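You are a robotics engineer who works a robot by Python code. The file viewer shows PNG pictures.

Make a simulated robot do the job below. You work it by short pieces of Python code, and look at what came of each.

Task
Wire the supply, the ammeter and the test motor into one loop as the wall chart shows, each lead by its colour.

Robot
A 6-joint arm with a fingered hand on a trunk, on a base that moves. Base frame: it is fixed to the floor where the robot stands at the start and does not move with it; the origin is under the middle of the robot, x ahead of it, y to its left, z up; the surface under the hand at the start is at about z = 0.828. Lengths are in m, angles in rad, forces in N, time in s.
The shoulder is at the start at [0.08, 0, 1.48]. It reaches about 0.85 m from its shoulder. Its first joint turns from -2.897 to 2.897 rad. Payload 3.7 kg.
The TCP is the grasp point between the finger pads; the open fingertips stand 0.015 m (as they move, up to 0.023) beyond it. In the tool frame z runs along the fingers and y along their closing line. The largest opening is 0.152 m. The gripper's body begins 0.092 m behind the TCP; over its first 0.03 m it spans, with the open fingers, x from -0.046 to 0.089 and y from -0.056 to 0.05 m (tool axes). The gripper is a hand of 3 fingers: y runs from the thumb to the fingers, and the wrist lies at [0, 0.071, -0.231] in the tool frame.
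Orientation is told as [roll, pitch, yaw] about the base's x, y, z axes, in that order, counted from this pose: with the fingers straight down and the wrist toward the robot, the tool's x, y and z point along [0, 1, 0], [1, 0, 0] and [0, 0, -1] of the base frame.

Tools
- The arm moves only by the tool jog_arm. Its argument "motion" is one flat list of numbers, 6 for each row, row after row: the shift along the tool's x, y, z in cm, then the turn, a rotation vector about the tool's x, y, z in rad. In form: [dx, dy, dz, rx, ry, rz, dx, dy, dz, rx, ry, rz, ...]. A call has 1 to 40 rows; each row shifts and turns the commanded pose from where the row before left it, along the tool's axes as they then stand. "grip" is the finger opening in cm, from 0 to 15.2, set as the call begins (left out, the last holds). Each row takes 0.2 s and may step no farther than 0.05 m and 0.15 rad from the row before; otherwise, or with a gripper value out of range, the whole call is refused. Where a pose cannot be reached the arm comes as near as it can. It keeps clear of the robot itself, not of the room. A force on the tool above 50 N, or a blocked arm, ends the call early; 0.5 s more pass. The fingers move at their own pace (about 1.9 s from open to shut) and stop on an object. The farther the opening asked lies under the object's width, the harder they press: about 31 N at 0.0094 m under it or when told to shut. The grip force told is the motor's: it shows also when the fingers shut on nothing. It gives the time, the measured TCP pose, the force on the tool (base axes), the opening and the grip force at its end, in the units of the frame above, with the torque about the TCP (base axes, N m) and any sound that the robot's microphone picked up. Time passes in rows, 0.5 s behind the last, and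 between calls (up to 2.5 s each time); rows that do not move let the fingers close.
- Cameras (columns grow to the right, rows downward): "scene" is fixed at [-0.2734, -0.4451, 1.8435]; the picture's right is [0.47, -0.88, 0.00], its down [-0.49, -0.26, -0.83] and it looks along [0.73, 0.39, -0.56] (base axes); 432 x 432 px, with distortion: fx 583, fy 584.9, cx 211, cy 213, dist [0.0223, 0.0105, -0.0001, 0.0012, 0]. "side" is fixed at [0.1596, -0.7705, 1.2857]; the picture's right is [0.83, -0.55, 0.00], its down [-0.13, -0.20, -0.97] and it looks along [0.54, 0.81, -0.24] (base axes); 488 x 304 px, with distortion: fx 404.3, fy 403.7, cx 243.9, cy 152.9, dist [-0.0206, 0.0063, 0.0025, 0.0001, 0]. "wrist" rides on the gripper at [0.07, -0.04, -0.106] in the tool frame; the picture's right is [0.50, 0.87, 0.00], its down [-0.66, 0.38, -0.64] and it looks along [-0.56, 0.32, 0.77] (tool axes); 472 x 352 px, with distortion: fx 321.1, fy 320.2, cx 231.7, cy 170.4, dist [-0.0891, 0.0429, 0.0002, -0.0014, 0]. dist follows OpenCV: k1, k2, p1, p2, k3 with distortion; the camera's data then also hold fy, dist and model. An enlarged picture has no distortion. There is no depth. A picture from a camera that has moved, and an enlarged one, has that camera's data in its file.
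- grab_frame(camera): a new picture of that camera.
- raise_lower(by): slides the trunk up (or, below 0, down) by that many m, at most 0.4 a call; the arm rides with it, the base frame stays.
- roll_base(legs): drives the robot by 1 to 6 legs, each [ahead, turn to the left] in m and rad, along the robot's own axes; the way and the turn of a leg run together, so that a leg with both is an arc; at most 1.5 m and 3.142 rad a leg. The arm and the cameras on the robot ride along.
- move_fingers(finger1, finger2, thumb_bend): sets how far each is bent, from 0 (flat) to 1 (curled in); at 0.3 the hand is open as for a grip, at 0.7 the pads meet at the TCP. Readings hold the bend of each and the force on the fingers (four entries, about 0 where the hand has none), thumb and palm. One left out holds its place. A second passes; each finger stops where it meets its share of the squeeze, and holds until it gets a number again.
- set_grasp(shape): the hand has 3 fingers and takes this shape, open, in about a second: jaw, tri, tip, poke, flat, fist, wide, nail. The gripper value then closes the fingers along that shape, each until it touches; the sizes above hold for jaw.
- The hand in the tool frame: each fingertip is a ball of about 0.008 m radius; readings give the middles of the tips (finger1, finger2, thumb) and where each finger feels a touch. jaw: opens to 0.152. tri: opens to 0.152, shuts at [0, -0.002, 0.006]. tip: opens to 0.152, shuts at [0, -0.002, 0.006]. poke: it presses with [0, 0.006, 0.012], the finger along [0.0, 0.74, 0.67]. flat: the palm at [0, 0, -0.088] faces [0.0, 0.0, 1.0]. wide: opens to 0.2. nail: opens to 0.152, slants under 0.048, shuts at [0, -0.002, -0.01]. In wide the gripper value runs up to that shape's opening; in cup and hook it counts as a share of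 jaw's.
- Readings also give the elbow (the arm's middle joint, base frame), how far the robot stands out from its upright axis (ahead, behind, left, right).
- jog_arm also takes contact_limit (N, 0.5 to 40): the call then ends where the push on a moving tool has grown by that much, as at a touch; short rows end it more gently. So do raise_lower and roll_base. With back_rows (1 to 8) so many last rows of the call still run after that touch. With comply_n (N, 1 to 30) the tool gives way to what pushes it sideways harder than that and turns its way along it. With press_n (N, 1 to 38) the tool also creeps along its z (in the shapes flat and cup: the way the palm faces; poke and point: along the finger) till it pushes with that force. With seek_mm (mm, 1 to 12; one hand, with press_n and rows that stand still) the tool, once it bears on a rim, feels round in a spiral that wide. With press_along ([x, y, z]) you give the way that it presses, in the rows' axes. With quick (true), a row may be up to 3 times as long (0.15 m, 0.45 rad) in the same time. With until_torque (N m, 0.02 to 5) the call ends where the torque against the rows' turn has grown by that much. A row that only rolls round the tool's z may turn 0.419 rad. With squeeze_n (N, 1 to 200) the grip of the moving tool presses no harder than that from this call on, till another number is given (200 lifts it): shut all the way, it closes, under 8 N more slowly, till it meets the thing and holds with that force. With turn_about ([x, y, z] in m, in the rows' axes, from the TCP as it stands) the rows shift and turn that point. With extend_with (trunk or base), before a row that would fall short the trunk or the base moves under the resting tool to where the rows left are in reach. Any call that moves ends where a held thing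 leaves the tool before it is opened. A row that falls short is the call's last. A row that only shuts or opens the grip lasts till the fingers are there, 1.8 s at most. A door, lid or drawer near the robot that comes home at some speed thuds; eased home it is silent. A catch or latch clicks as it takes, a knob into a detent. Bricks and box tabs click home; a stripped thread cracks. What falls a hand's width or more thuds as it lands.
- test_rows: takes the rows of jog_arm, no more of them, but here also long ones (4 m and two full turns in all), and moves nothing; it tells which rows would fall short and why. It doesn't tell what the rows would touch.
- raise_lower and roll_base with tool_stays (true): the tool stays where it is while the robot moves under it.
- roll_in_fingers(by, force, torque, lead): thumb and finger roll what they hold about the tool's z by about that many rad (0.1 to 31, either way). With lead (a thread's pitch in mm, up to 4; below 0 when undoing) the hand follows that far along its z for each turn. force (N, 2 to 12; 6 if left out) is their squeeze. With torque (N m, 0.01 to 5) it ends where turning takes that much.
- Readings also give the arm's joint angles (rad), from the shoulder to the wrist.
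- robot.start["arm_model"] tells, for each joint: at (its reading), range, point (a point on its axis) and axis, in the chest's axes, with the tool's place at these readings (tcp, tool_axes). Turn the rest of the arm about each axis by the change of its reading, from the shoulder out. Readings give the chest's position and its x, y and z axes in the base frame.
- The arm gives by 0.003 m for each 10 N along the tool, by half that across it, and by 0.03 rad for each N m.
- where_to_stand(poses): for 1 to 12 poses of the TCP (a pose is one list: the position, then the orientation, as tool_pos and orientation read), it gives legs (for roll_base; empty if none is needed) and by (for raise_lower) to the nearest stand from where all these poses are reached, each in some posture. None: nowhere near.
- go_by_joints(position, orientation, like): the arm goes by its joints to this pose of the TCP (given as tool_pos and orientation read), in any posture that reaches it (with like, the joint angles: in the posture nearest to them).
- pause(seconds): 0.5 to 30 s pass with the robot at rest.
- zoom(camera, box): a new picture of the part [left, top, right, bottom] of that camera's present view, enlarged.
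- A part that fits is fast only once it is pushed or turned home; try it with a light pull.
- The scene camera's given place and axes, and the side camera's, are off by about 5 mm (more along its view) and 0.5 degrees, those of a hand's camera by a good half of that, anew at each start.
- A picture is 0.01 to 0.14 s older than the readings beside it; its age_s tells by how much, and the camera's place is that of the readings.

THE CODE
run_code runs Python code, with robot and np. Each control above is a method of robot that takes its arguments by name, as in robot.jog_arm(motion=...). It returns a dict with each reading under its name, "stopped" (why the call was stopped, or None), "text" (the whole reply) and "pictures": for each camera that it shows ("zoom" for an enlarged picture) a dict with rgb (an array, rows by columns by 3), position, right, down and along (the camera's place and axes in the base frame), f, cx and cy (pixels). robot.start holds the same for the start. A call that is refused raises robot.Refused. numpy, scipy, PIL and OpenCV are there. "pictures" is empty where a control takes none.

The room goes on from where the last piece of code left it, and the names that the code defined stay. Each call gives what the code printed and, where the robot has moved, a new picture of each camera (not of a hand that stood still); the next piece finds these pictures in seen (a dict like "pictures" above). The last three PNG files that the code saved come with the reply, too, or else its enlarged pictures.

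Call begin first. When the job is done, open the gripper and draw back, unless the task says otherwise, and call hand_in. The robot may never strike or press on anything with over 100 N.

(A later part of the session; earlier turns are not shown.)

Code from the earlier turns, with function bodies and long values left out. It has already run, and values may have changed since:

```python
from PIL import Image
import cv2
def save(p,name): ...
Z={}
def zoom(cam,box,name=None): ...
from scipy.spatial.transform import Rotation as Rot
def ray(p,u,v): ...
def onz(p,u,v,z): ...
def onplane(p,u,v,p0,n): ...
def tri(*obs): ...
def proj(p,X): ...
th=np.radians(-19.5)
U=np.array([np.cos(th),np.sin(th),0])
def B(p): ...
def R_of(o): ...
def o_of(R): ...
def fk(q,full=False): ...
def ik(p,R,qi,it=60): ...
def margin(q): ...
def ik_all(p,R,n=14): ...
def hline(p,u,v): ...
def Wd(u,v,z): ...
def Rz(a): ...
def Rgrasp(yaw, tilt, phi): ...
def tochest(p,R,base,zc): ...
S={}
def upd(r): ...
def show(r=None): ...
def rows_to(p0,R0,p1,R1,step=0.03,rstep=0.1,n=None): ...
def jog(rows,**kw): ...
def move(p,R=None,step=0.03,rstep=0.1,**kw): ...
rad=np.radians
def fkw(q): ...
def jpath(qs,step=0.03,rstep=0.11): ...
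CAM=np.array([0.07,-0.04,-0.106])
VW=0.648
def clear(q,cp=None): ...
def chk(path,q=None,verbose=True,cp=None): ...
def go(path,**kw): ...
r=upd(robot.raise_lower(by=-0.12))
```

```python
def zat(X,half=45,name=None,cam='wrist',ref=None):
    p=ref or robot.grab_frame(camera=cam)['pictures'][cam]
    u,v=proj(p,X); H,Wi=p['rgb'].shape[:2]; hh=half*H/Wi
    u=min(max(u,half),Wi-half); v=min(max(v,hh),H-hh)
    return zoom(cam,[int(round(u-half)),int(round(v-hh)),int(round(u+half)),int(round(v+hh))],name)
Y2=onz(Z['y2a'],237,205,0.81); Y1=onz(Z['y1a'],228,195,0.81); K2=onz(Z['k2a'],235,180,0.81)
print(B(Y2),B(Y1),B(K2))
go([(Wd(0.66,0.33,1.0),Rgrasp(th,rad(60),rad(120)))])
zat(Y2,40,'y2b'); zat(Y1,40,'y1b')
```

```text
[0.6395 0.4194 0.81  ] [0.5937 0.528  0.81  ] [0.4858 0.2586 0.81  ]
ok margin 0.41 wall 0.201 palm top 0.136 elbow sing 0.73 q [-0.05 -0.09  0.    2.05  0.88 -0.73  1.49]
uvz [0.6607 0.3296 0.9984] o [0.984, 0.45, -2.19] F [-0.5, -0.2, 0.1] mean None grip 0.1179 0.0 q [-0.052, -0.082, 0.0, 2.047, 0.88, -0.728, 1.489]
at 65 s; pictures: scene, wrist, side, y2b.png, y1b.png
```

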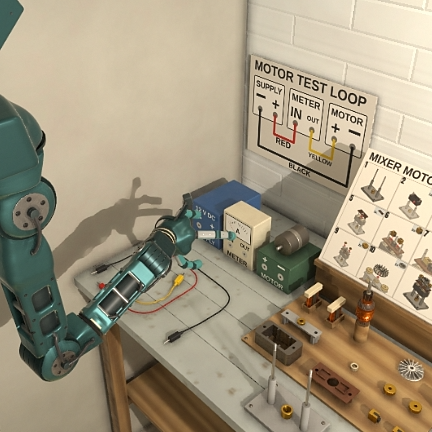

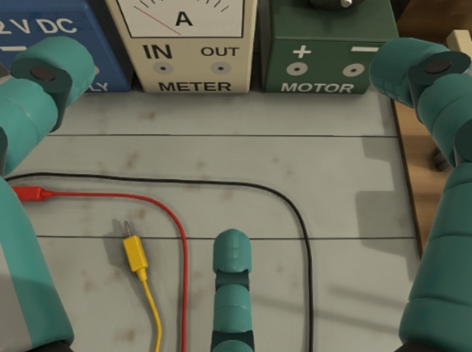

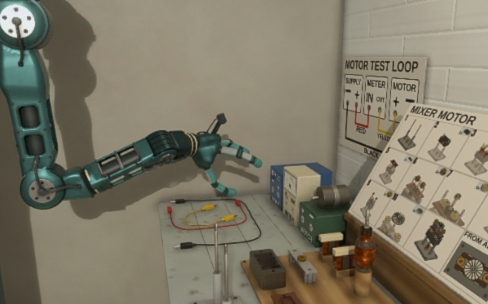

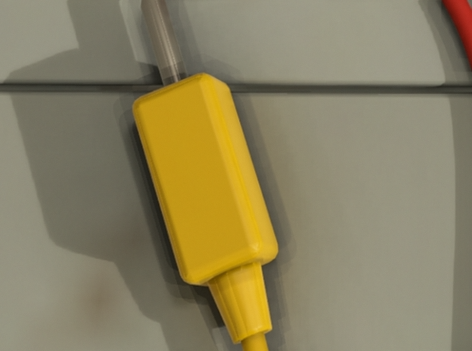

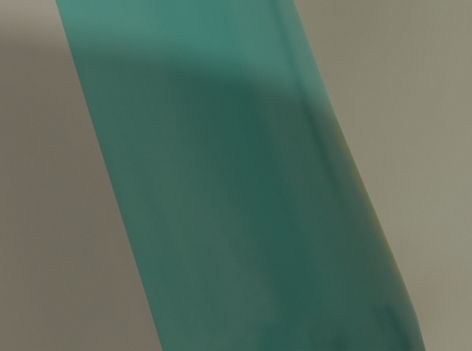

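```python
Z['v2']=seen['wrist']
zoom('wrist',[140,30,250,110],'so1'); zoom('wrist',[270,30,380,110],'so2'); zoom('wrist',[0,150,110,230],'r2b')
a,b_=Z['y2a'],Z['y2b']
for n,o in dict(TLf=[(a,177,141),(b_,136,101)],TRf=[(a,234,118),(b_,201,77)],TLr=[(a,238,291),(b_,186,276)],TRr=[(a,295,268),(b_,257,253)]).items():
    X,e=tri(*o); print(n,B(X),e)
```

```text
TLf [0.6481 0.4279 0.8402] [0.0007 0.0007]
TRf [0.6517 0.4181 0.8411] [0.0009 0.0009]
TLr [0.6226 0.4177 0.8396] [0.0007 0.0007]
TRr [0.6263 0.4079 0.8379] [0.001 0.001]
at 65 s; pictures: so1.png, so2.png, r2b.png
```

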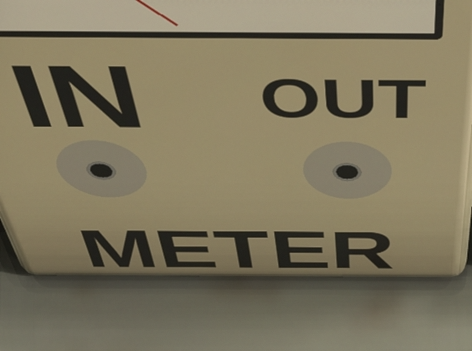

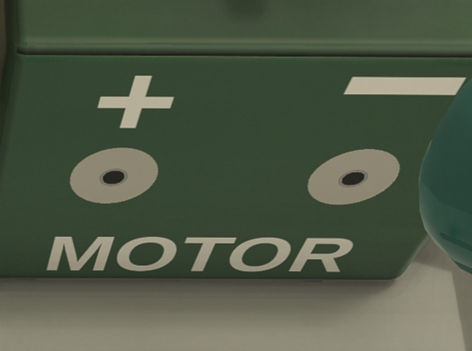

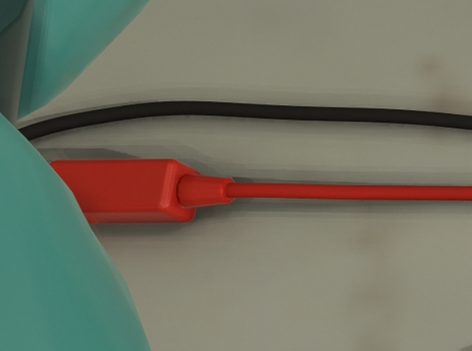

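```python
from scipy import ndimage as ndi
SOCK={'sm':Wd(0.817,0.545,0.85),'sp':Wd(0.817,0.489,0.85),'mi':Wd(0.817,0.415,0.85),'mo':Wd(0.817,0.357,0.85),'Mp':Wd(0.817,0.283,0.85),'Mm':Wd(0.817,0.226,0.85)}
def find_hole(z,uv,maxd=130):
    g=cv2.GaussianBlur(z['rgb'].astype(np.float32),(0,0),1.2); gr=g.mean(2)
    best=None
    dist=None
    for thr in [55,70,45]:
        lab,n=ndi.label(gr<thr)
        for i in range(1,n+1):
            m=lab==i; A=m.sum()
            if A<60 or A>6000: continue
            ys,xs=np.nonzero(m); c=np.array([xs.mean(),ys.mean()])
            if xs.min()==0 or ys.min()==0 or xs.max()==m.shape[1]-1 or ys.max()==m.shape[0]-1: continue
            C=np.cov(np.c_[xs,ys].T); fill=A/(4*np.pi*np.sqrt(np.linalg.det(C)))
            ev=np.linalg.eigvalsh(C)
            if fill<0.985 or ev[1]/ev[0]>9: continue
            ring=ndi.binary_dilation(m,iterations=int(2*np.sqrt(ev[0]))+6)&~ndi.binary_dilation(m,iterations=5)
            if np.percentile(gr[ring],3)<thr+10: continue
            d=np.linalg.norm(c-uv)
            if d<maxd and (best is None or d<best[0]): best=(d,c,A)
        if best: break
    return best
OBS=[]
def observe(keys=None,store=True):
    ref=robot.grab_frame(camera='wrist')['pictures']['wrist']; out={}
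    for k in keys or SOCK:
        X=SOCK[k]; u,v=proj(ref,X)
        if not(15<u<457 and 15<v<337): continue
        z=zat(X,45,ref=ref); f=find_hole(z,proj(z,X))
        if f:
            out[k]=(z,f[1])
            if store: OBS.append(dict(k=k,z={a:b for a,b in z.items() if a!='rgb'},uv=f[1],p=S['p'].copy(),R=S['R'].copy(),view=S.get('view',0)))
    S['view']=S.get('view',0)+1
    print({k:(v[1]-proj(v[0],SOCK[k])).round(0).tolist() for k,v in out.items()})
    return out
observe()
for (u,v,z,yaw,tilt,phi) in [(0.72,0.40,0.96,0,65,120),(0.72,0.43,0.98,25,60,120),(0.72,0.33,0.97,-20,60,120),(0.73,0.36,0.98,0,45,150),(0.70,0.40,0.96,0,55,180),(0.70,0.34,0.95,0,55,80)]:
    go([(Wd(u,v,z),Rgrasp(th+rad(yaw),rad(tilt),rad(phi)))]); observe()
```

```text
{'mi': [53.0, -20.0], 'mo': [61.0, -19.0], 'Mp': [84.0, -17.0], 'Mm': [93.0, -15.0]}
ok margin 0.61 wall 0.190 palm top 0.136 elbow sing 0.38 q [-0.26  0.07  0.    1.65  1.08 -0.38  1.18]
uvz [0.7219 0.4012 0.9612] o [1.08, 0.471, -2.155] F [0.1, 0.1, -1.1] mean None grip 0.1179 0.0 q [-0.264, 0.079, 0.0, 1.644, 1.066, -0.367, 1.192]
{'sm': [42.0, -13.0], 'sp': [70.0, -12.0], 'mi': [107.0, -10.0], 'mo': [121.0, -9.0]}
ok margin 0.90 wall 0.191 palm top 0.142 elbow sing 0.48 q [-0.07  0.21  0.    1.62  1.28 -1.01  1.09]
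uvz [0.7184 0.4297 0.9797] o [0.986, 0.446, -1.751] F [0.4, 0.0, 0.3] mean None grip 0.1179 0.0 q [-0.072, 0.204, 0.0, 1.623, 1.278, -1.016, 1.087]
{'sm': [35.0, 10.0], 'sp': [58.0, 21.0], 'mi': [91.0, 36.0], 'mo': [106.0, 44.0]}
ok margin 0.61 wall 0.206 palm top 0.141 elbow sing 0.37 q [-0.28  0.08  0.    1.75 -0.11 -0.37  2.4 ]
uvz [0.7224 0.3301 0.9702] o [0.984, 0.446, -2.538] F [-0.6, 0.2, -0.1] mean None grip 0.1179 0.0 q [-0.281, 0.087, 0.0, 1.745, -0.099, -0.368, 2.382]
{'mi': [71.0, -35.0], 'mo': [83.0, -36.0], 'Mp': [108.0, -42.0], 'Mm': [117.0, -43.0]}
ok margin 0.45 wall 0.224 palm top 0.143 elbow sing 0.41 q [-0.2   0.17  0.    1.8   0.24 -0.57  2.55]
uvz [0.7281 0.3604 0.9793] o [0.452, 0.655, -2.804] F [0.5, 0.1, 0.0] mean None grip 0.1179 0.0 q [-0.201, 0.175, 0.0, 1.808, 0.232, -0.581, 2.567]
{'mi': [60.0, -23.0], 'mo': [80.0, -32.0]}
IK fails at [0.7163 0.378  0.9715] [-0.3015  0.1078  0.      1.7871 -0.2854 -0.3751  3.002 ]
Traceback (most recent call last):
  File "code16", line 39, in <module>
    go([(Wd(u,v,z),Rgrasp(th+rad(yaw),rad(tilt),rad(phi)))]); observe()
    ~~^^^^^^^^^^^^^^^^^^^^^^^^^^^^^^^^^^^^^^^^^^^^^^^^^^^^^^
  File "code12", line 26, in go
    if not ok: raise RuntimeError('path refused by my check')
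               ^^^^^^^^^^^^^^^^^^^^^^^^^^^^^^^^^^^^^^^^^^^^^^
RuntimeError: path refused by my check
at 71 s; pictures: scene, wrist, side, 101_zoom.png, 102_zoom.png, 103_zoom.png
```

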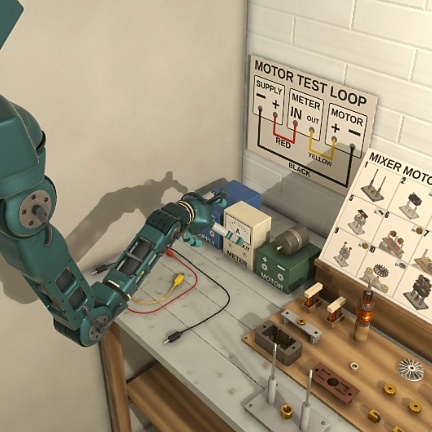

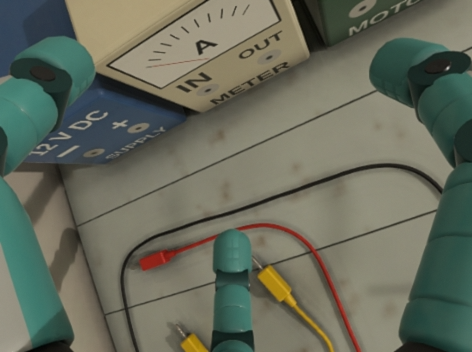

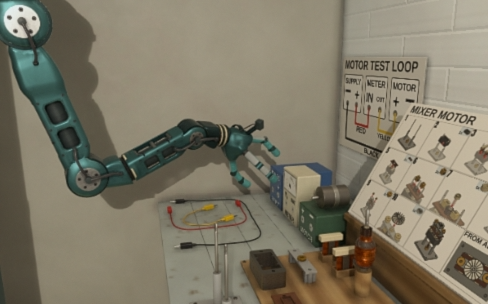

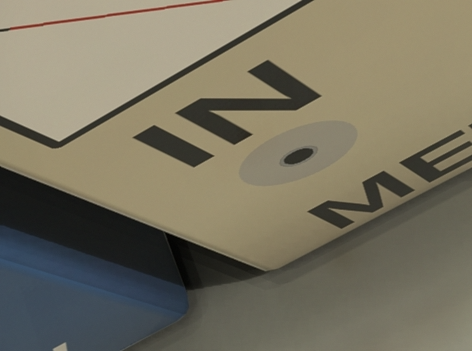

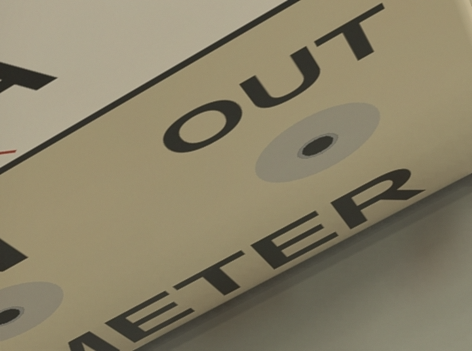

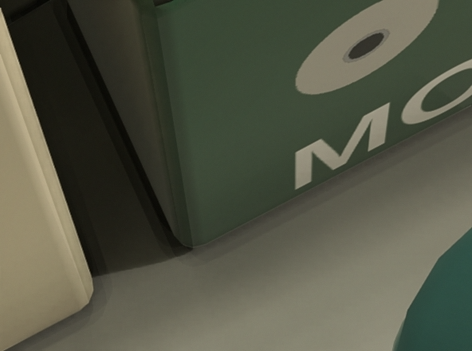

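```python
for (u,v,z,yaw,tilt,phi) in [(0.70,0.36,0.96,0,55,110),(0.70,0.30,0.95,0,55,70),(0.69,0.30,0.94,20,55,30),(0.68,0.36,0.94,0,55,0)]:
    try: go([(Wd(u,v,z),Rgrasp(th+rad(yaw),rad(tilt),rad(phi)))]); observe()
    except RuntimeError as e: print(e)
from scipy.optimize import least_squares
def solve(prior=True):
    keys=sorted({o['k'] for o in OBS}); views=sorted({o['view'] for o in OBS})
    def cam_of(o,x,dv):
        z=o['z']; Rc=np.c_[z['right'],z['down'],z['along']]
        pos=z['position']+o['R']@x[:3]+dv[:3]
        Rc=Rot.from_rotvec(dv[3:]).as_matrix()@Rot.from_rotvec(o['R']@x[3:6]).as_matrix()@Rc
        return dict(position=pos,right=Rc[:,0],down=Rc[:,1],along=Rc[:,2],f=z['f'],cx=z['cx'],cy=z['cy'])
    nk=len(keys)
    def res(x):
        r=[]
        for o in OBS:
            i=keys.index(o['k']); j=views.index(o['view'])
            r+=list((proj(cam_of(o,x,x[6+3*nk+6*j:12+3*nk+6*j]),x[6+3*i:9+3*i])-o['uv'])/1.0)
        r+=list(x[:3]/0.004)+list(x[3:6]/0.006)
        dv=x[6+3*nk:].reshape(-1,6); r+=list((dv[:,:3]/0.0004).ravel())+list((dv[:,3:]/0.001).ravel())
        return np.array(r)
    x0=np.r_[np.zeros(6),np.concatenate([SOCK[k] for k in keys]),np.zeros(6*len(views))]
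    s=least_squares(res,x0,x_scale=0.001,loss='soft_l1')
    sd_=np.sqrt(np.diag(np.linalg.inv(s.jac.T@s.jac)))
    print('cam',s.x[:6],'sd',sd_[:6]); print('rms px',np.sqrt(np.mean(s.fun[:2*len(OBS)]**2)),'max',np.abs(s.fun[:2*len(OBS)]).max())
    print('view corr',s.x[6+3*nk:].reshape(-1,6).std(0))
    for i,k in enumerate(keys): SOCK[k]=s.x[6+3*i:9+3*i]; print(k,B(SOCK[k]),sd_[6+3*i:9+3*i])
    return s.x[:6]
CAL=solve()
```

```text
ok margin 0.56 wall 0.227 palm top 0.140 elbow sing 0.58 q [-0.12  0.07  0.    1.83  0.78 -0.81  1.46]
uvz [0.7007 0.3573 0.9604] o [0.938, 0.279, -2.118] F [0.1, 1.6, 0.4] mean None grip 0.1179 0.0 q [-0.12, 0.066, 0.0, 1.833, 0.778, -0.799, 1.45]
{'sp': [56.0, -13.0], 'mi': [87.0, -5.0], 'mo': [97.0, -2.0], 'Mp': [119.0, 4.0]}
ok margin 0.61 wall 0.237 palm top 0.141 elbow sing 0.87 q [ 0.07  0.16  0.    1.83  0.7  -1.4   0.92]
uvz [0.7    0.3031 0.9494] o [0.929, -0.284, -1.703] F [0.2, 0.7, -0.6] mean None grip 0.1179 0.0 q [0.058, 0.162, 0.0, 1.826, 0.696, -1.396, 0.923]
{'Mp': [100.0, 72.0], 'Mm': [94.0, 71.0]}
ok margin 0.16 wall 0.257 cam top 0.146 palm sing 1.44 q [ 0.11  0.27  0.    1.75  0.46 -1.84  0.07]
uvz [0.6895 0.2995 0.9397] o [0.628, -0.785, -0.786] F [0.7, -0.6, 0.5] mean None grip 0.1179 0.0 q [0.113, 0.276, 0.0, 1.747, 0.463, -1.847, 0.072]
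{'mo': [27.0, 105.0], 'Mp': [21.0, 115.0], 'Mm': [17.0, 114.0]}
ok margin 0.17 wall 0.192 cam top 0.144 cam sing 1.82 q [-0.29  0.25  0.    1.82 -0.08 -1.82  0.26]
uvz [0.6798 0.3604 0.9391] o [-0.004, -0.962, -0.337] F [-0.5, -0.3, -0.4] mean None grip 0.1179 0.1 q [-0.29, 0.246, 0.0, 1.82, -0.08, -1.81, 0.262]
{'mo': [-0.0, 127.0], 'Mp': [-4.0, 117.0], 'Mm': [-4.0, 106.0]}
cam [-0.0022  0.      0.0005 -0.0005  0.0013 -0.0082] sd [0.0008 0.001  0.0011 0.0032 0.003  0.0035]
rms px 0.18226967531911623 max 0.5795307439499311
view corr [0.0006 0.0004 0.0002 0.0004 0.0004 0.0005]
Mm [0.8075 0.2129 0.8667] [0.0012 0.0011 0.0012]
Mp [0.8075 0.2687 0.8664] [0.0012 0.0008 0.0011]
mi [0.8073 0.3984 0.8658] [0.0014 0.0004 0.0013]
mo [0.8074 0.3425 0.866 ] [0.0012 0.0005 0.0011]
sm [0.8086 0.5297 0.8633] [0.0029 0.0013 0.0035]
sp [0.8088 0.4732 0.8632] [0.0021 0.0006 0.0024]
at 79 s; pictures: scene, wrist, side, 123_zoom.png, 124_zoom.png, 125_zoom.png
```

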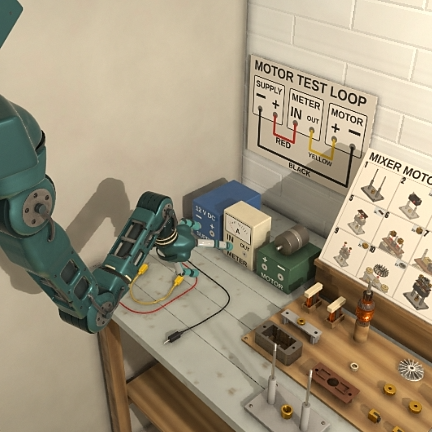

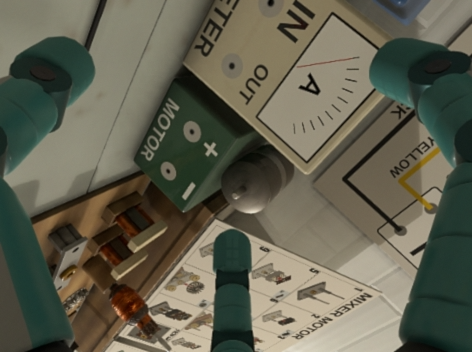

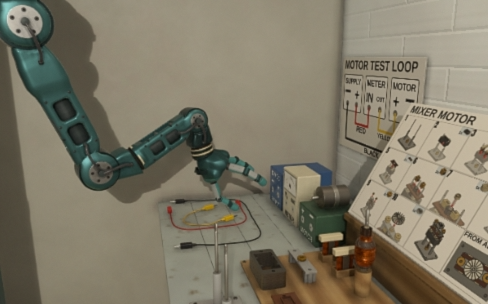

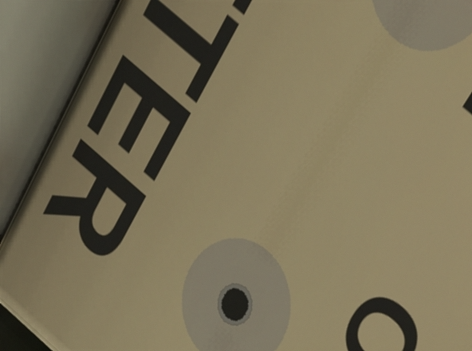

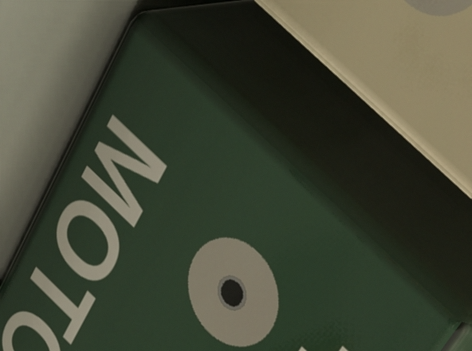

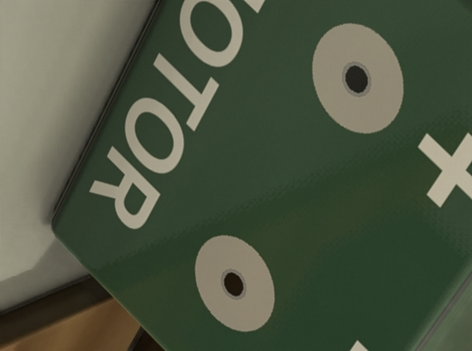

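```python
o=OBS[-1]; z=o['z']; RCT=np.mean([o['R'].T@np.c_[o['z']['right'],o['z']['down'],o['z']['along']] for o in OBS],0); RCT=Rot.from_matrix(RCT).as_matrix()
PCT=np.mean([o['R'].T@(o['z']['position']-o['p']) for o in OBS],0); print(RCT,PCT)
def fix(z):
    if z.get('fixed'): return z
    Rc=np.c_[z['right'],z['down'],z['along']]; Rt=Rc@RCT.T
    y=dict(z); y['position']=z['position']+Rt@CAL[:3]; Rc=Rot.from_rotvec(Rt@CAL[3:]).as_matrix()@Rc
    y['right'],y['down'],y['along']=Rc.T; y['fixed']=True; y['Rt']=Rt; y['pt']=z['position']-Rt@PCT
    return y
a,b_=fix(Z['y2a']),fix(Z['y2b'])
for n,o in dict(TLf=[(a,177,141),(b_,136,101)],TRf=[(a,234,118),(b_,201,77)],TLr=[(a,238,291),(b_,186,276)],TRr=[(a,295,268),(b_,257,253)],relief=[(a,293,336),(b_,253,338)]).items():
    X,e=tri(*o); print(n,B(X),e)
s=fix(Z['so1']); print('meter bottom',B(onplane(s,250,275,SOCK['mo'],U)))
s=fix(Z['so2']); print('motor bottom',B(onplane(s,200,279,SOCK['mo'],U)),'top',B(onplane(s,200,55,SOCK['mo'],U)))
VW=0.622
go([(Wd(0.66,0.38,0.98),Rgrasp(th,rad(45),rad(60))),(Wd(0.62,0.44,0.97),Rgrasp(th+rad(50),rad(45),rad(120)))])
```

```text
[[ 0.5005 -0.6623 -0.5576]
 [ 0.8658  0.3829  0.3223]
 [ 0.     -0.644   0.765 ]] [ 0.0701 -0.0418 -0.1069]
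TLf [0.6475 0.4279 0.835 ] [0.0004 0.0004]
TRf [0.6512 0.418  0.8361] [0.0006 0.0006]
TLr [0.6218 0.4173 0.835 ] [0.0003 0.0003]
TRr [0.6255 0.4075 0.8334] [0.0006 0.0006]
relief [0.6135 0.4078 0.8295] [0.0006 0.0006]
meter bottom [0.8074 0.3695 0.8246]
motor bottom [0.8074 0.2388 0.8251] top [0.8074 0.2598 0.9053]
ok margin 0.16 wall 0.140 cam top 0.149 palm sing 1.63 q [ 0.    0.22  0.    1.77  1.25 -1.63  1.29]
uvz [0.62   0.4399 0.9698] o [0.718, 0.361, -1.419] F [0.4, -0.1, 0.9] mean None grip 0.1179 0.1 q [0.0, 0.229, 0.0, 1.758, 1.253, -1.639, 1.281]
at 83 s; pictures: scene, wrist, side
```

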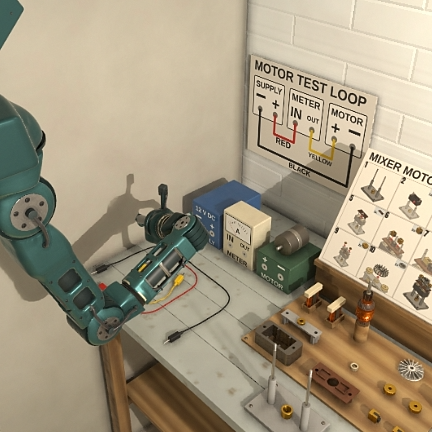

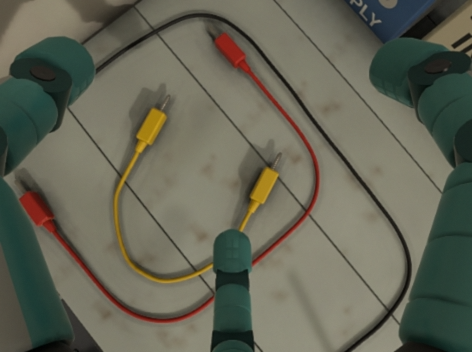

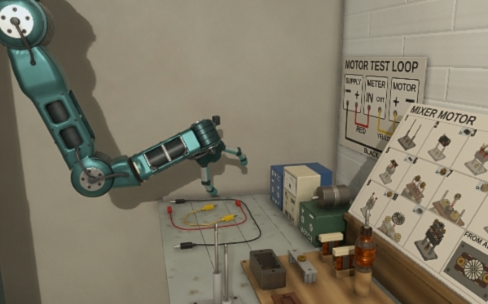

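```python
ZT=0.823
def boxd(c):
    u,v,z=B(c); d=[]
    for v0,v1,zt in [(0.455,0.555,0.965),(0.315,0.425,0.98),(0.185,0.295,0.96)]:
        d.append(np.linalg.norm([max(0.8075-u,0),max(v0-v,0,v-v1),max(z-zt,0)]))
    return min(d)
def clear(q,cp=None):
    cp=S['cp'] if cp is None else cp
    p,R,pts,ax=fk(q,True); p=cp+S['cR']@p; R=S['cR']@R; pts=cp+pts@S['cR'].T
    balls={'elbow':(pts[3],0.075),'fore':((pts[3]+pts[5])/2,0.06),'wrist':(pts[5],0.06),'flange':(pts[6],0.05),'palm':(p+R@[0,0,-0.12],0.058),'cam':(p+R@CAM*1.0+R@[0.004,-0.002,-0.008],0.022)}
    wall=min([(VW-B(c)[1]-r,k) for k,(c,r) in balls.items()]+[(boxd(c)-r,k+'-box') for k,(c,r) in balls.items()])
    top=min((np.hypot(max(c[2]-ZT,0),max(0.42-B(c)[0],0))-r,k) for k,(c,r) in balls.items())
    return wall,top
Z['v3']=fix(seen['wrist'])
zat(Y2,40,'y2c'); zat(Y1,40,'y1c')
go([(Wd(0.55,0.47,0.97),Rgrasp(th+rad(60),rad(50),rad(120)))])
Z['v4']=fix(robot.grab_frame(camera='wrist')['pictures']['wrist'])
zat(Wd(0.50,0.60,0.83),60,'k1a')
```

```text
ok margin 0.29 wall 0.159 cam top 0.166 palm sing 1.67 q [-0.03  0.09  0.    1.88  1.36 -1.71  1.19]
uvz [0.5508 0.4703 0.9707] o [0.799, 0.393, -1.219] F [1.1, -0.2, 0.1] mean None grip 0.1179 0.1 q [-0.037, 0.096, 0.0, 1.874, 1.358, -1.712, 1.197]
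at 85 s; pictures: scene, wrist, side, y2c.png, y1c.png, k1a.png
```

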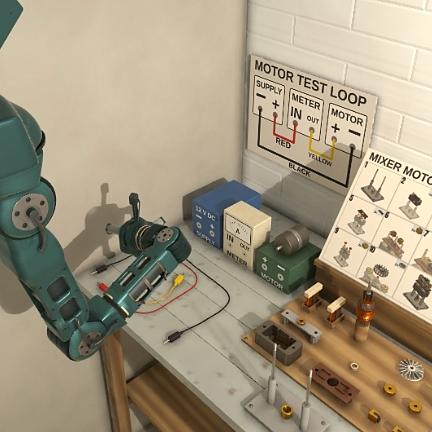

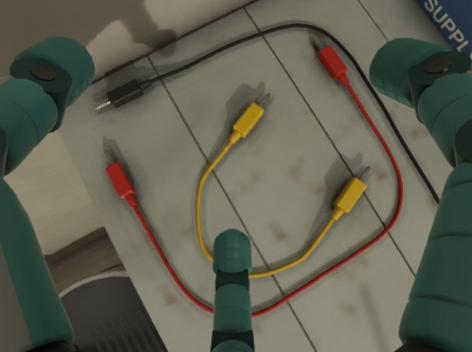

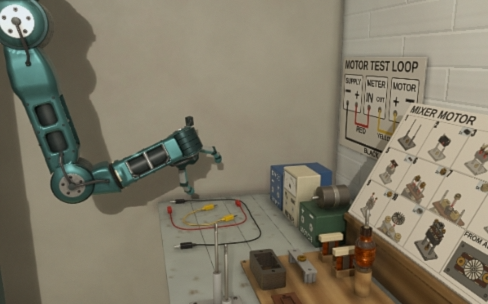

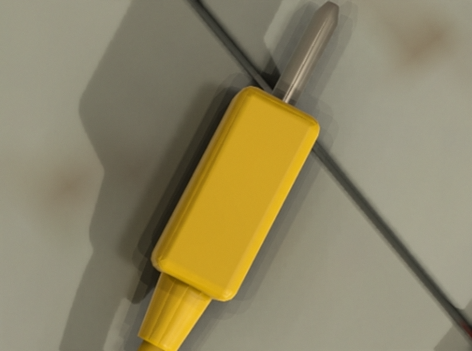

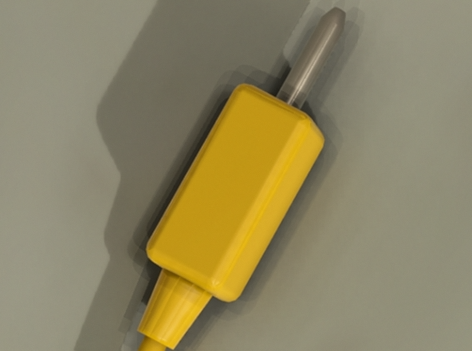

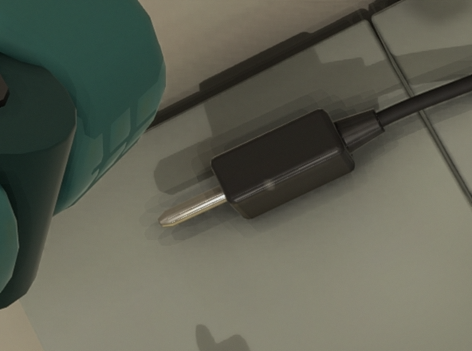

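```python
for k in ['y2a','y2b','y2c','y1a','y1c','k1a','k2a','v1','v2','r2b']: Z[k]=fix(Z[k])
a,b_,c_=Z['y2a'],Z['y2b'],Z['y2c']
pts={}
for n,o in dict(tip=[(a,169,38),(c_,333,3)],front=[(a,205,125),(c_,283,102)],relief=[(a,293,336),(b_,253,338),(c_,157,344)],
    tip1=[(Z['y1a'],157,30),(Z['y1c'],340,9)],relief1=[(Z['y1a'],287,315),(Z['y1c'],157,340)]).items():
    X,e=tri(*o); pts[n]=X; print(n,B(X),e)
print(np.linalg.norm(pts['tip']-pts['relief']),np.linalg.norm(pts['tip1']-pts['relief1']))
v1,v2,v3,v4=Z['v1'],Z['v2'],Z['v3'],Z['v4']
# plank seam ends at the left edge
print('seam',*[B(x) if i==0 else x for i,x in enumerate(tri((v3,134,8),(v4,247,10)))])
k=Z['k1a']
for n,uv in dict(edge1=(160,124),edge2=(365,18),edge2b=(362,10),front=(30,335)).items(): print(n,B(onz(k,*uv,ZT)))
for n,uv in dict(tip=(160,223),relief=(380,120)).items(): print(n,B(onz(k,*uv,ZT+0.006)))
# top view of y2
for n,uv in dict(a=(174,143),b=(240,117),c=(236,294),d=(301,268)).items(): print(n,B(onz(a,*uv,0.834)))
```

```text
tip [0.6672 0.4301 0.8194] [0.0007 0.0007]
front [0.6513 0.4234 0.8215] [0.0009 0.0009]
relief [0.6132 0.4077 0.8299] [0.001  0.0003 0.0007]
tip1 [0.6234 0.5368 0.8136] [0.0006 0.0006]
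relief1 [0.5695 0.5114 0.8195] [0.0011 0.0011]
0.05945928251283583 0.059834560801952465
seam [0.6464 0.6123 0.8359] [0.0002 0.0002]
edge1 [0.488  0.6238 0.823 ]
edge2 [0.5441 0.6243 0.823 ]
edge2b [0.5444 0.6266 0.823 ]
front [0.4387 0.5908 0.823 ]
tip [0.4784 0.5976 0.829 ]
relief [0.535  0.5952 0.829 ]
a [0.6476 0.4284 0.834 ]
b [0.6522 0.417  0.834 ]
c [0.6216 0.4177 0.834 ]
d [0.6261 0.4063 0.834 ]
at 85 s; pictures: none, as the robot has not moved
```

```python
go([(Wd(0.58,0.33,1.0),Rgrasp(th,rad(10),rad(120)))])
def fingers(**kw):
    r=upd(robot.move_fingers(**kw)); print(kw,'bend',r['bend'],'tips',r['fingertips'],'ff',r['finger forces'],'gf',r['gripper_force'],'w',r['grip_width']); return r
def sidez(name,half=50,off=0.04):
    return zat(S['p']+np.array([0,0,off]),half,name,cam='side')
ims=[]
for b2 in [0.0,0.15,0.45,0.6,0.7,0.8,0.9,1.0]:
    fingers(finger1=0.5,thumb_bend=0.5,finger2=b2)
    z=zat(S['p']+np.array([0,0,0.05]),70,cam='side'); ims.append(z['rgb'])
Image.fromarray(np.vstack([np.hstack(ims[0:3]),np.hstack(ims[3:6]),np.hstack(ims[6:8]+[ims[0]*0])])).save('bends.png')
```

```text
ok margin 0.19 wall 0.162 cam top 0.168 elbow sing 1.63 q [-0.04  0.28  0.    2.17  0.59 -1.81  2.42]
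uvz [0.5789 0.3313 0.9991] o [0.148, 0.09, -2.428] F [1.0, -0.2, 0.4] mean None grip 0.1179 0.0 q [-0.038, 0.283, 0.0, 2.169, 0.592, -1.812, 2.419]
{'finger1': 0.5, 'thumb_bend': 0.5, 'finger2': 0.0} bend [0.5, 0.06, 0.44] tips [[0.041, 0.0223, 0.0059], [-0.0971, 0.0563, -0.0101], [0.0002, -0.0458, 0.0062]] ff [0.1, 0.0, 0.0, 0.1, 0.0, 0.0] gf 0.0 w 0.0657
{'finger1': 0.5, 'thumb_bend': 0.5, 'finger2': 0.15} bend [0.5, 0.15, 0.49] tips [[0.041, 0.0223, 0.0059], [-0.0889, 0.0507, -0.0028], [0.0002, -0.0458, 0.0062]] ff [0.0, 0.0, 0.0, 0.0, 0.0, 0.0] gf 0.0 w 0.0657
{'finger1': 0.5, 'thumb_bend': 0.5, 'finger2': 0.45} bend [0.5, 0.41, 0.5] tips [[0.041, 0.0223, 0.0059], [-0.0543, 0.0307, 0.0079], [0.0001, -0.047, 0.0061]] ff [0.1, 0.0, 0.0, 0.1, 0.0, 0.0] gf 0.1 w 0.0658
{'finger1': 0.5, 'thumb_bend': 0.5, 'finger2': 0.6} bend [0.5, 0.6, 0.5] tips [[0.041, 0.0223, 0.0059], [-0.0239, 0.0139, 0.0055], [0.0001, -0.047, 0.0061]] ff [0.0, 0.1, 0.0, 0.1, 0.0, 0.0] gf 0.0 w 0.0659
{'finger1': 0.5, 'thumb_bend': 0.5, 'finger2': 0.7} bend [0.5, 0.7, 0.5] tips [[0.041, 0.0223, 0.0059], [-0.0072, 0.0043, 0.0053], [0.0001, -0.047, 0.0061]] ff [0.0, 0.0, 0.0, 0.0, 0.0, 0.0] gf 0.1 w 0.0659
{'finger1': 0.5, 'thumb_bend': 0.5, 'finger2': 0.8} bend [0.5, 0.8, 0.5] tips [[0.041, 0.0223, 0.0059], [0.0073, -0.0038, -0.0084], [0.0001, -0.047, 0.0061]] ff [0.0, 0.0, 0.0, 0.0, 0.1, 0.1] gf 0.0 w 0.0659
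{'finger1': 0.5, 'thumb_bend': 0.5, 'finger2': 0.9} bend [0.5, 0.9, 0.36] tips [[0.041, 0.0223, 0.0059], [0.0157, -0.009, -0.0286], [0.0004, -0.0427, 0.0051]] ff [0.1, 0.0, 0.0, 0.0, 0.1, 0.0] gf 0.1 w 0.0628
{'finger1': 0.5, 'thumb_bend': 0.5, 'finger2': 1.0} bend [0.5, 1.0, 0.42] tips [[0.041, 0.0223, 0.0059], [0.0179, -0.0107, -0.0482], [-0.0004, -0.0351, -0.0006]] ff [0.0, 0.1, 0.1, 0.1, 0.1, 0.0] gf 0.1 w 0.0562
at 97 s; pictures: scene, wrist, side, bends.png
```

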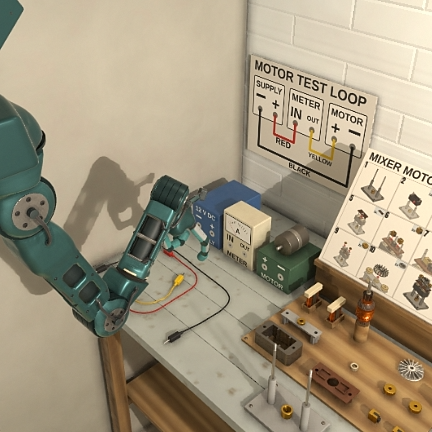

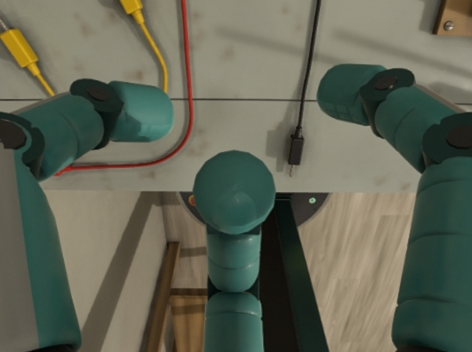

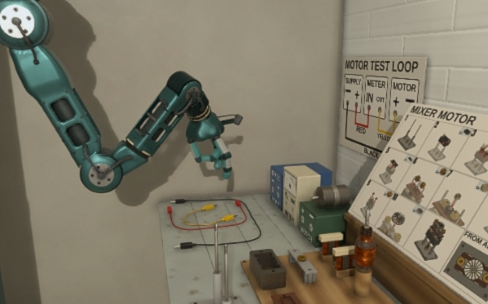

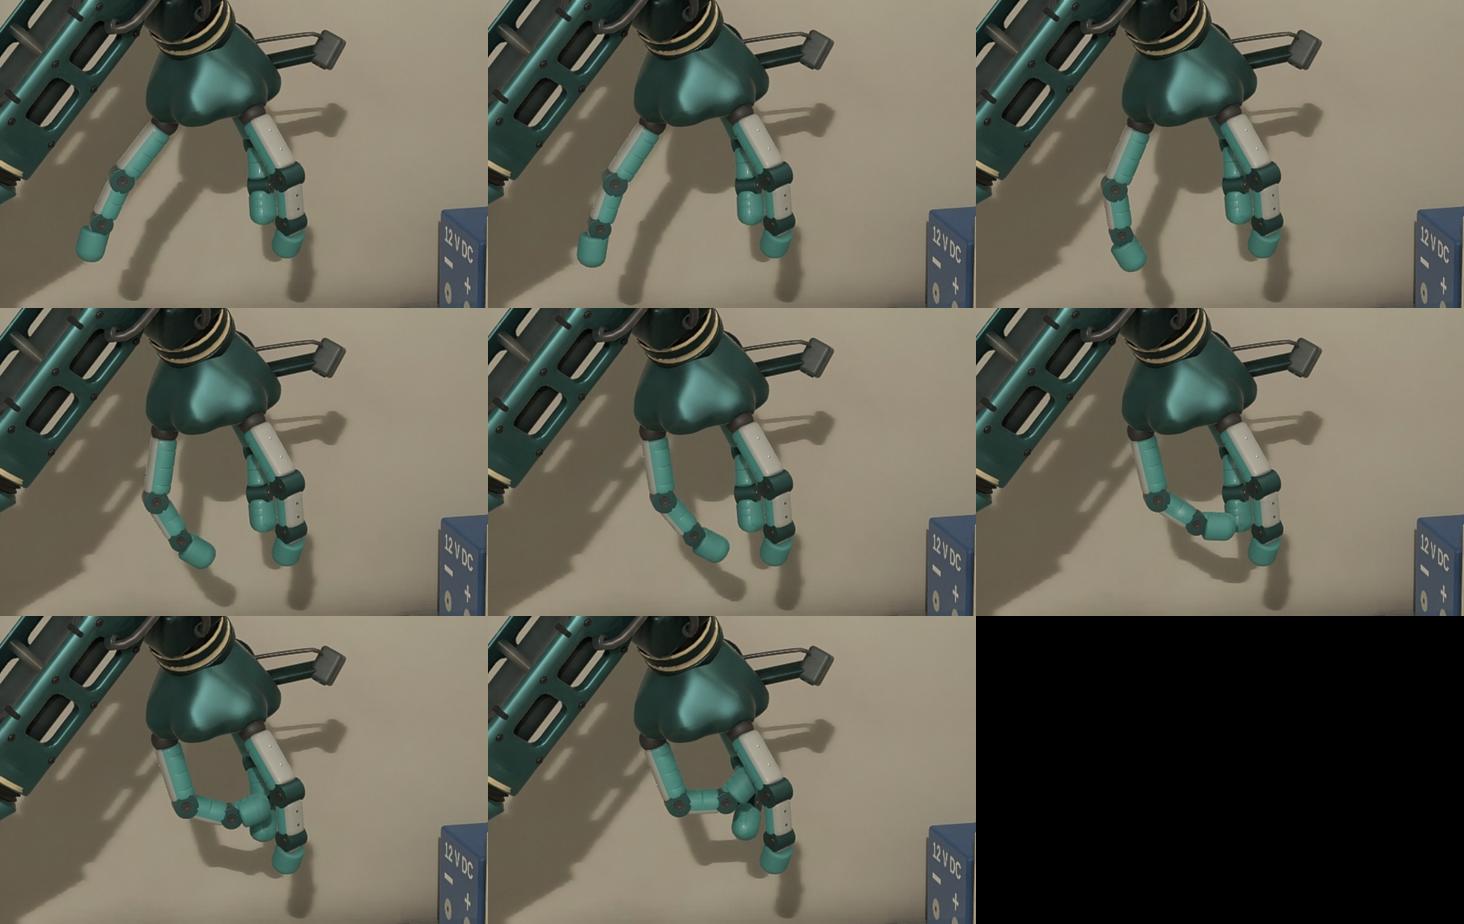

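```python
TILT=rad(28)
def RG(head,tilt=None,phi=120): return Rgrasp(th+rad(head),TILT if tilt is None else rad(tilt),rad(phi))
def scan(pos,heads,zcs=(1.2,1.27,1.34,1.41),tilt=None,phi=120):
    for h in heads:
        out=[]
        for zc in zcs:
            cp=np.r_[S['cp'][:2],zc]; best=None
            for s in ik_all(S['cR'].T@(pos-cp),S['cR'].T@RG(h,tilt,phi),n=6):
                if s[5]<0 and abs(s[4])<2.0:
                    w,t=clear(s,cp); best='m%.2f w%.3f t%.3f q7 %.1f'%(margin(s),w[0],t[0],s[6])
            out.append(best or '-'*26)
        print(h,' | '.join(out))
for nm,pos,hs in [('sm',Wd(0.785,0.529,0.866),[0]),('mo',Wd(0.785,0.3425,0.866),[0]),('Mm',Wd(0.785,0.213,0.866),[0]),('y2',Wd(0.637,0.417,0.83),[22,90,130]),('red2',Wd(0.685,0.53,0.83),[90]),('red1',Wd(0.465,0.53,0.83),[90]),('blk2',Wd(0.485,0.26,0.83),[-90,90,135,180])]:
    print(nm); scan(pos,hs)
```

```text
sm
0 m0.66 w0.020 t0.075 q7 2.3 | m0.74 w0.020 t0.091 q7 2.3 | m0.75 w0.020 t0.091 q7 2.1 | --------------------------
mo
0 m0.72 w0.005 t0.043 q7 2.1 | m0.90 w0.005 t0.091 q7 1.9 | m1.10 w0.005 t0.091 q7 1.8 | m0.74 w0.005 t0.091 q7 1.4
Mm
0 m0.60 w0.022 t0.050 q7 1.9 | m0.75 w0.022 t0.091 q7 1.7 | m0.92 w0.022 t0.091 q7 1.5 | m0.63 w0.022 t0.091 q7 1.2
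y2
22 m0.50 w0.128 t0.052 q7 2.0 | m0.68 w0.128 t0.055 q7 1.8 | m0.85 w0.128 t0.055 q7 1.6 | m1.02 w0.128 t0.055 q7 1.3
90 -------------------------- | -------------------------- | -------------------------- | --------------------------
130 -------------------------- | -------------------------- | -------------------------- | --------------------------
red2
90 -------------------------- | -------------------------- | -------------------------- | --------------------------
red1
90 -------------------------- | -------------------------- | m0.07 w0.048 t0.055 q7 1.0 | m0.22 w0.048 t0.055 q7 0.8
blk2
-90 m0.18 w0.163 t0.055 q7 -2.8 | m0.33 w0.163 t0.055 q7 -2.6 | m0.47 w0.163 t0.055 q7 -2.3 | m0.62 w0.163 t0.055 q7 -2.1
90 -------------------------- | -------------------------- | -------------------------- | --------------------------
135 -------------------------- | -------------------------- | -------------------------- | --------------------------
180 -------------------------- | -------------------------- | -------------------------- | --------------------------
at 97 s; pictures: none, as the robot has not moved
```

```python
go([(Wd(0.60,0.36,0.93),RG(0))])
EF=np.array([np.cos(rad(-30)),np.sin(rad(-30)),0]); EL=np.array([np.cos(rad(60)),np.sin(rad(60)),0])  # tool axes: forward, toward finger1
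def tips(r=None):
    t=np.array((r or S['r'])['fingertips']); return np.c_[t@EF,t@EL,t[:,2]]*1000
def fingers(**kw):
    r=upd(robot.move_fingers(**kw)); print(kw,'bend',r['bend'],'tips(f,l,z)',tips(r).round(1).tolist(),'ff',r['finger forces'],'gf',r['gripper_force']); return r
for b in [0.55,0.58,0.61,0.64,0.67,0.70]:
    fingers(finger1=b,thumb_bend=b)
print(S['r']['text'])
sidez('a.png'[:-4],70)
```

```text
ok margin 0.33 wall 0.185 cam-box top 0.155 palm sing 1.20 q [-0.15  0.    0.    2.09  0.51 -1.2   2.13]
uvz [0.5999 0.3587 0.9306] o [0.427, 0.234, -2.39] F [0.3, 0.3, 0.5] mean None grip 0.0568 0.1 q [-0.154, 0.009, 0.0, 2.084, 0.497, -1.199, 2.136]
{'finger1': 0.55, 'thumb_bend': 0.55} bend [0.55, 1.0, 0.56] tips(f,l,z) [[19.2, 31.8, 5.7], [20.9, -0.3, -48.2], [14.1, -24.6, -1.1]] ff [0.1, 0.0, 0.0, 0.0, 0.2, 0.0] gf 0.1
{'finger1': 0.58, 'thumb_bend': 0.58} bend [0.57, 1.0, 0.58] tips(f,l,z) [[16.8, 29.3, 6.6], [20.9, -0.3, -48.2], [12.2, -21.3, 0.3]] ff [0.1, 0.0, 0.0, 0.0, 0.1, 0.0] gf 0.0
{'finger1': 0.61, 'thumb_bend': 0.61} bend [0.61, 1.0, 0.62] tips(f,l,z) [[12.4, 22.4, 6.2], [20.9, -0.3, -48.2], [8.7, -15.7, 0.6]] ff [0.0, 0.0, 0.1, 0.1, 0.1, 0.0] gf 0.1
{'finger1': 0.64, 'thumb_bend': 0.64} bend [0.64, 1.0, 0.65] tips(f,l,z) [[9.6, 17.4, 5.5], [20.9, -0.3, -48.2], [6.7, -12.0, 0.4]] ff [0.0, 0.1, 0.0, 0.0, 0.1, 0.1] gf 0.1
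{'finger1': 0.67, 'thumb_bend': 0.67} bend [0.67, 1.0, 0.68] tips(f,l,z) [[6.4, 12.5, 5.3], [20.9, -0.3, -48.2], [3.9, -7.6, 1.1]] ff [0.1, 0.0, 0.0, 0.0, 0.0, 0.0] gf 0.1
{'finger1': 0.7, 'thumb_bend': 0.7} bend [0.68, 1.0, 0.72] tips(f,l,z) [[5.2, 9.0, 7.5], [20.9, -0.3, -48.2], [2.2, -3.8, 1.8]] ff [0.1, 0.0, 0.0, 0.0, 0.0, 0.0] gf 0.1
clock: 103.3
tool_pos: [0.6854, 0.1377, 0.9309]
orientation: [0.427, 0.236, -2.388]
contact_force: [0.9, 0.1, 0.0]
mean force: [0.15, 0.03, 0.19]
wrist_torque: [-0.01, 0.0, 0.03]
grip_width: 0.0
gripper_force: 0.1
shape: fingers
bend: [0.68, 1.0, 0.72]
finger forces: [0.1, 0.0, 0.0, 0.0, 0.0, 0.0]
fingertips: [[0.009, 0.0052, 0.0075], [0.0179, -0.0107, -0.0482], [0.0, -0.0044, 0.0018]]
joint angles: [-0.152, 0.009, 0.0, 2.086, 0.501, -1.201, 2.136]
elbow: [0.2951, 0.1739, 1.0167]
trunk travel left (down, up): [-0.719, 0.121]
robot x, y, heading: [0.1812, 0.2054, -0.334]
stands out: [0.539, 0.268, 0.304, 0.304]
chest position: [0.1818, 0.2061, 1.3586]
chest axes: [[0.9436, -0.3311, 0.0], [0.3311, 0.9436, 0.0], [0.0, 0.0, 1.0]]
at 103 s; pictures: scene, wrist, side, a.png
```

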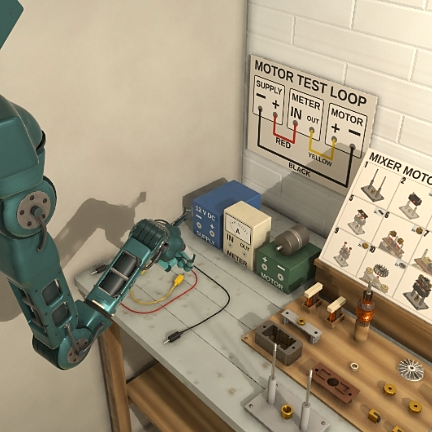

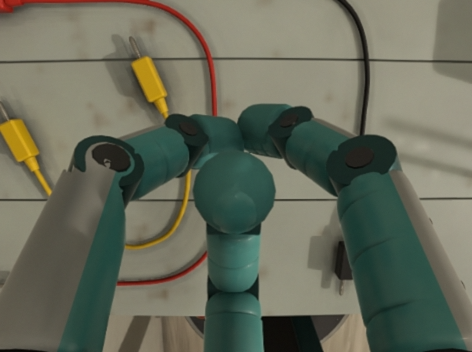

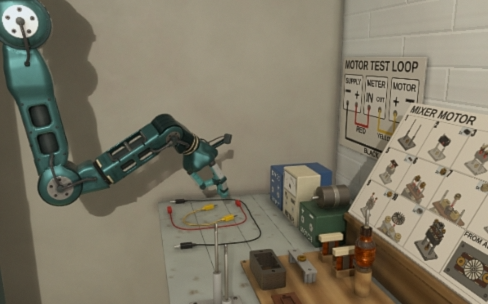

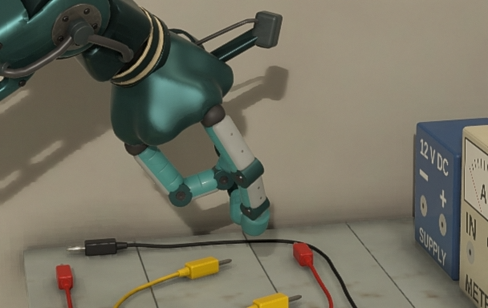

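```python
for b2 in [0.92,0.86]:
    fingers(finger1=0.55,thumb_bend=0.55,finger2=b2)
    for b in [0.60,0.63,0.66]:
        fingers(finger1=b,thumb_bend=b)
    sidez('f2_%d'%(b2*100),60)
```

```text
{'finger1': 0.55, 'thumb_bend': 0.55, 'finger2': 0.92} bend [0.56, 0.92, 0.56] tips(f,l,z) [[17.2, 31.8, 5.8], [19.1, -0.2, -31.7], [14.1, -24.5, 1.2]] ff [0.0, 0.0, 0.0, 0.1, 0.0, 0.0] gf 0.0
{'finger1': 0.6, 'thumb_bend': 0.6} bend [0.6, 0.92, 0.61] tips(f,l,z) [[13.4, 24.8, 5.7], [19.1, -0.2, -31.7], [10.1, -17.5, 0.0]] ff [0.0, 0.0, 0.0, 0.0, 0.0, 0.1] gf 0.1
{'finger1': 0.63, 'thumb_bend': 0.63} bend [0.63, 0.92, 0.64] tips(f,l,z) [[11.2, 18.8, 6.5], [19.1, -0.2, -31.7], [7.2, -13.6, 0.3]] ff [0.0, 0.1, 0.0, 0.1, 0.0, 0.0] gf 0.0
{'finger1': 0.66, 'thumb_bend': 0.66} bend [0.66, 0.92, 0.67] tips(f,l,z) [[7.6, 13.7, 6.0], [19.1, -0.2, -31.7], [4.6, -9.2, 0.2]] ff [0.0, 0.0, 0.0, 0.0, 0.0, 0.0] gf 0.2
{'finger1': 0.55, 'thumb_bend': 0.55, 'finger2': 0.86} bend [0.55, 0.86, 0.57] tips(f,l,z) [[18.6, 30.8, 5.7], [15.8, 0.2, -19.6], [14.9, -25.9, 0.0]] ff [0.1, 0.0, 0.0, 0.0, 0.0, 0.0] gf 0.0
{'finger1': 0.6, 'thumb_bend': 0.6} bend [0.6, 0.86, 0.61] tips(f,l,z) [[13.0, 24.3, 5.9], [15.8, 0.2, -19.6], [9.8, -17.2, 0.5]] ff [0.1, 0.0, 0.0, 0.0, 0.0, 0.0] gf 0.0
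{'finger1': 0.63, 'thumb_bend': 0.63} bend [0.63, 0.86, 0.64] tips(f,l,z) [[11.1, 19.2, 5.4], [15.8, 0.2, -19.6], [6.9, -12.6, -0.2]] ff [0.0, 0.1, 0.0, 0.0, 0.0, 0.0] gf 0.0
{'finger1': 0.66, 'thumb_bend': 0.66} bend [0.66, 0.86, 0.67] tips(f,l,z) [[8.0, 13.7, 5.6], [15.8, 0.2, -19.6], [4.1, -8.6, 1.1]] ff [0.1, 0.0, 0.0, 0.0, 0.1, 0.0] gf 0.1
at 111 s; pictures: scene, wrist, side, f2_92.png, f2_86.png
```

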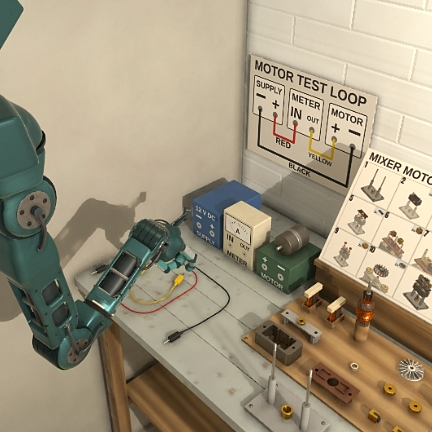

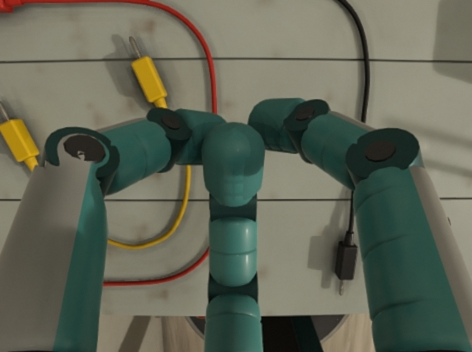

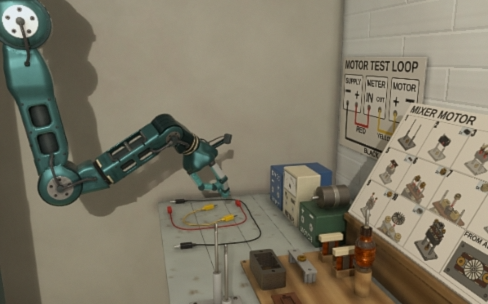

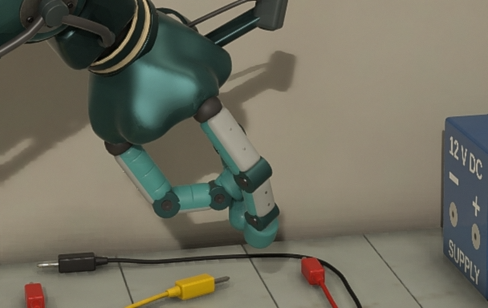

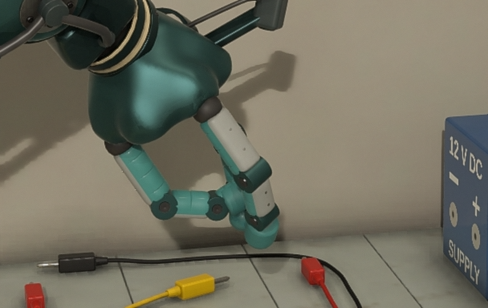

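```python
fingers(finger1=0.5,thumb_bend=0.5); fingers(finger2=0.6)
r=upd(robot.set_grasp(shape='jaw')); r=jog([[0]*6],grip=4.0); print(tips().round(1).tolist())
fingers(finger2=1.0)
for b in [0.60,0.63,0.66]:
    fingers(finger1=b,thumb_bend=b)
```

```text
{'finger1': 0.5, 'thumb_bend': 0.5} bend [0.5, 0.86, 0.4] tips(f,l,z) [[23.5, 40.5, 5.7], [15.8, 0.2, -19.6], [18.6, -32.7, 0.3]] ff [0.1, 0.1, 0.1, 0.0, 0.0, 0.1] gf 0.1
{'finger2': 0.6} bend [0.5, 0.6, 0.5] tips(f,l,z) [[23.5, 40.5, 5.7], [-27.2, -0.6, 6.3], [23.0, -40.1, 6.0]] ff [0.0, 0.1, 0.1, 0.0, 0.0, 0.0] gf 0.0
[[14.2, 23.9, 6.0], [-28.1, 0.2, 5.7], [14.4, -24.7, 5.5]]
{'finger2': 1.0} bend [0.6, 0.93, 0.6] tips(f,l,z) [[14.2, 23.9, 6.0], [22.1, -0.6, -32.1], [13.5, -24.4, 6.5]] ff [0.0, 0.1, 0.1, 0.0, 0.0, 0.0] gf 0.0
{'finger1': 0.6, 'thumb_bend': 0.6} bend [0.6, 1.0, 0.61] tips(f,l,z) [[13.3, 22.4, 6.1], [21.2, -0.9, -47.3], [10.5, -17.5, 0.1]] ff [0.0, 0.0, 0.0, 0.0, 0.0, 0.1] gf 0.0
{'finger1': 0.63, 'thumb_bend': 0.63} bend [0.63, 1.0, 0.64] tips(f,l,z) [[10.0, 18.0, 5.9], [21.2, -0.9, -47.3], [7.3, -12.7, 1.3]] ff [0.0, 0.1, 0.0, 0.0, 0.0, 0.0] gf 0.1
{'finger1': 0.66, 'thumb_bend': 0.66} bend [0.66, 1.0, 0.67] tips(f,l,z) [[8.0, 13.7, 5.7], [21.2, -0.9, -47.3], [5.4, -8.9, 0.8]] ff [0.0, 0.0, 0.0, 0.1, 0.0, 0.1] gf 0.2
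at 122 s; pictures: scene, wrist, side
```

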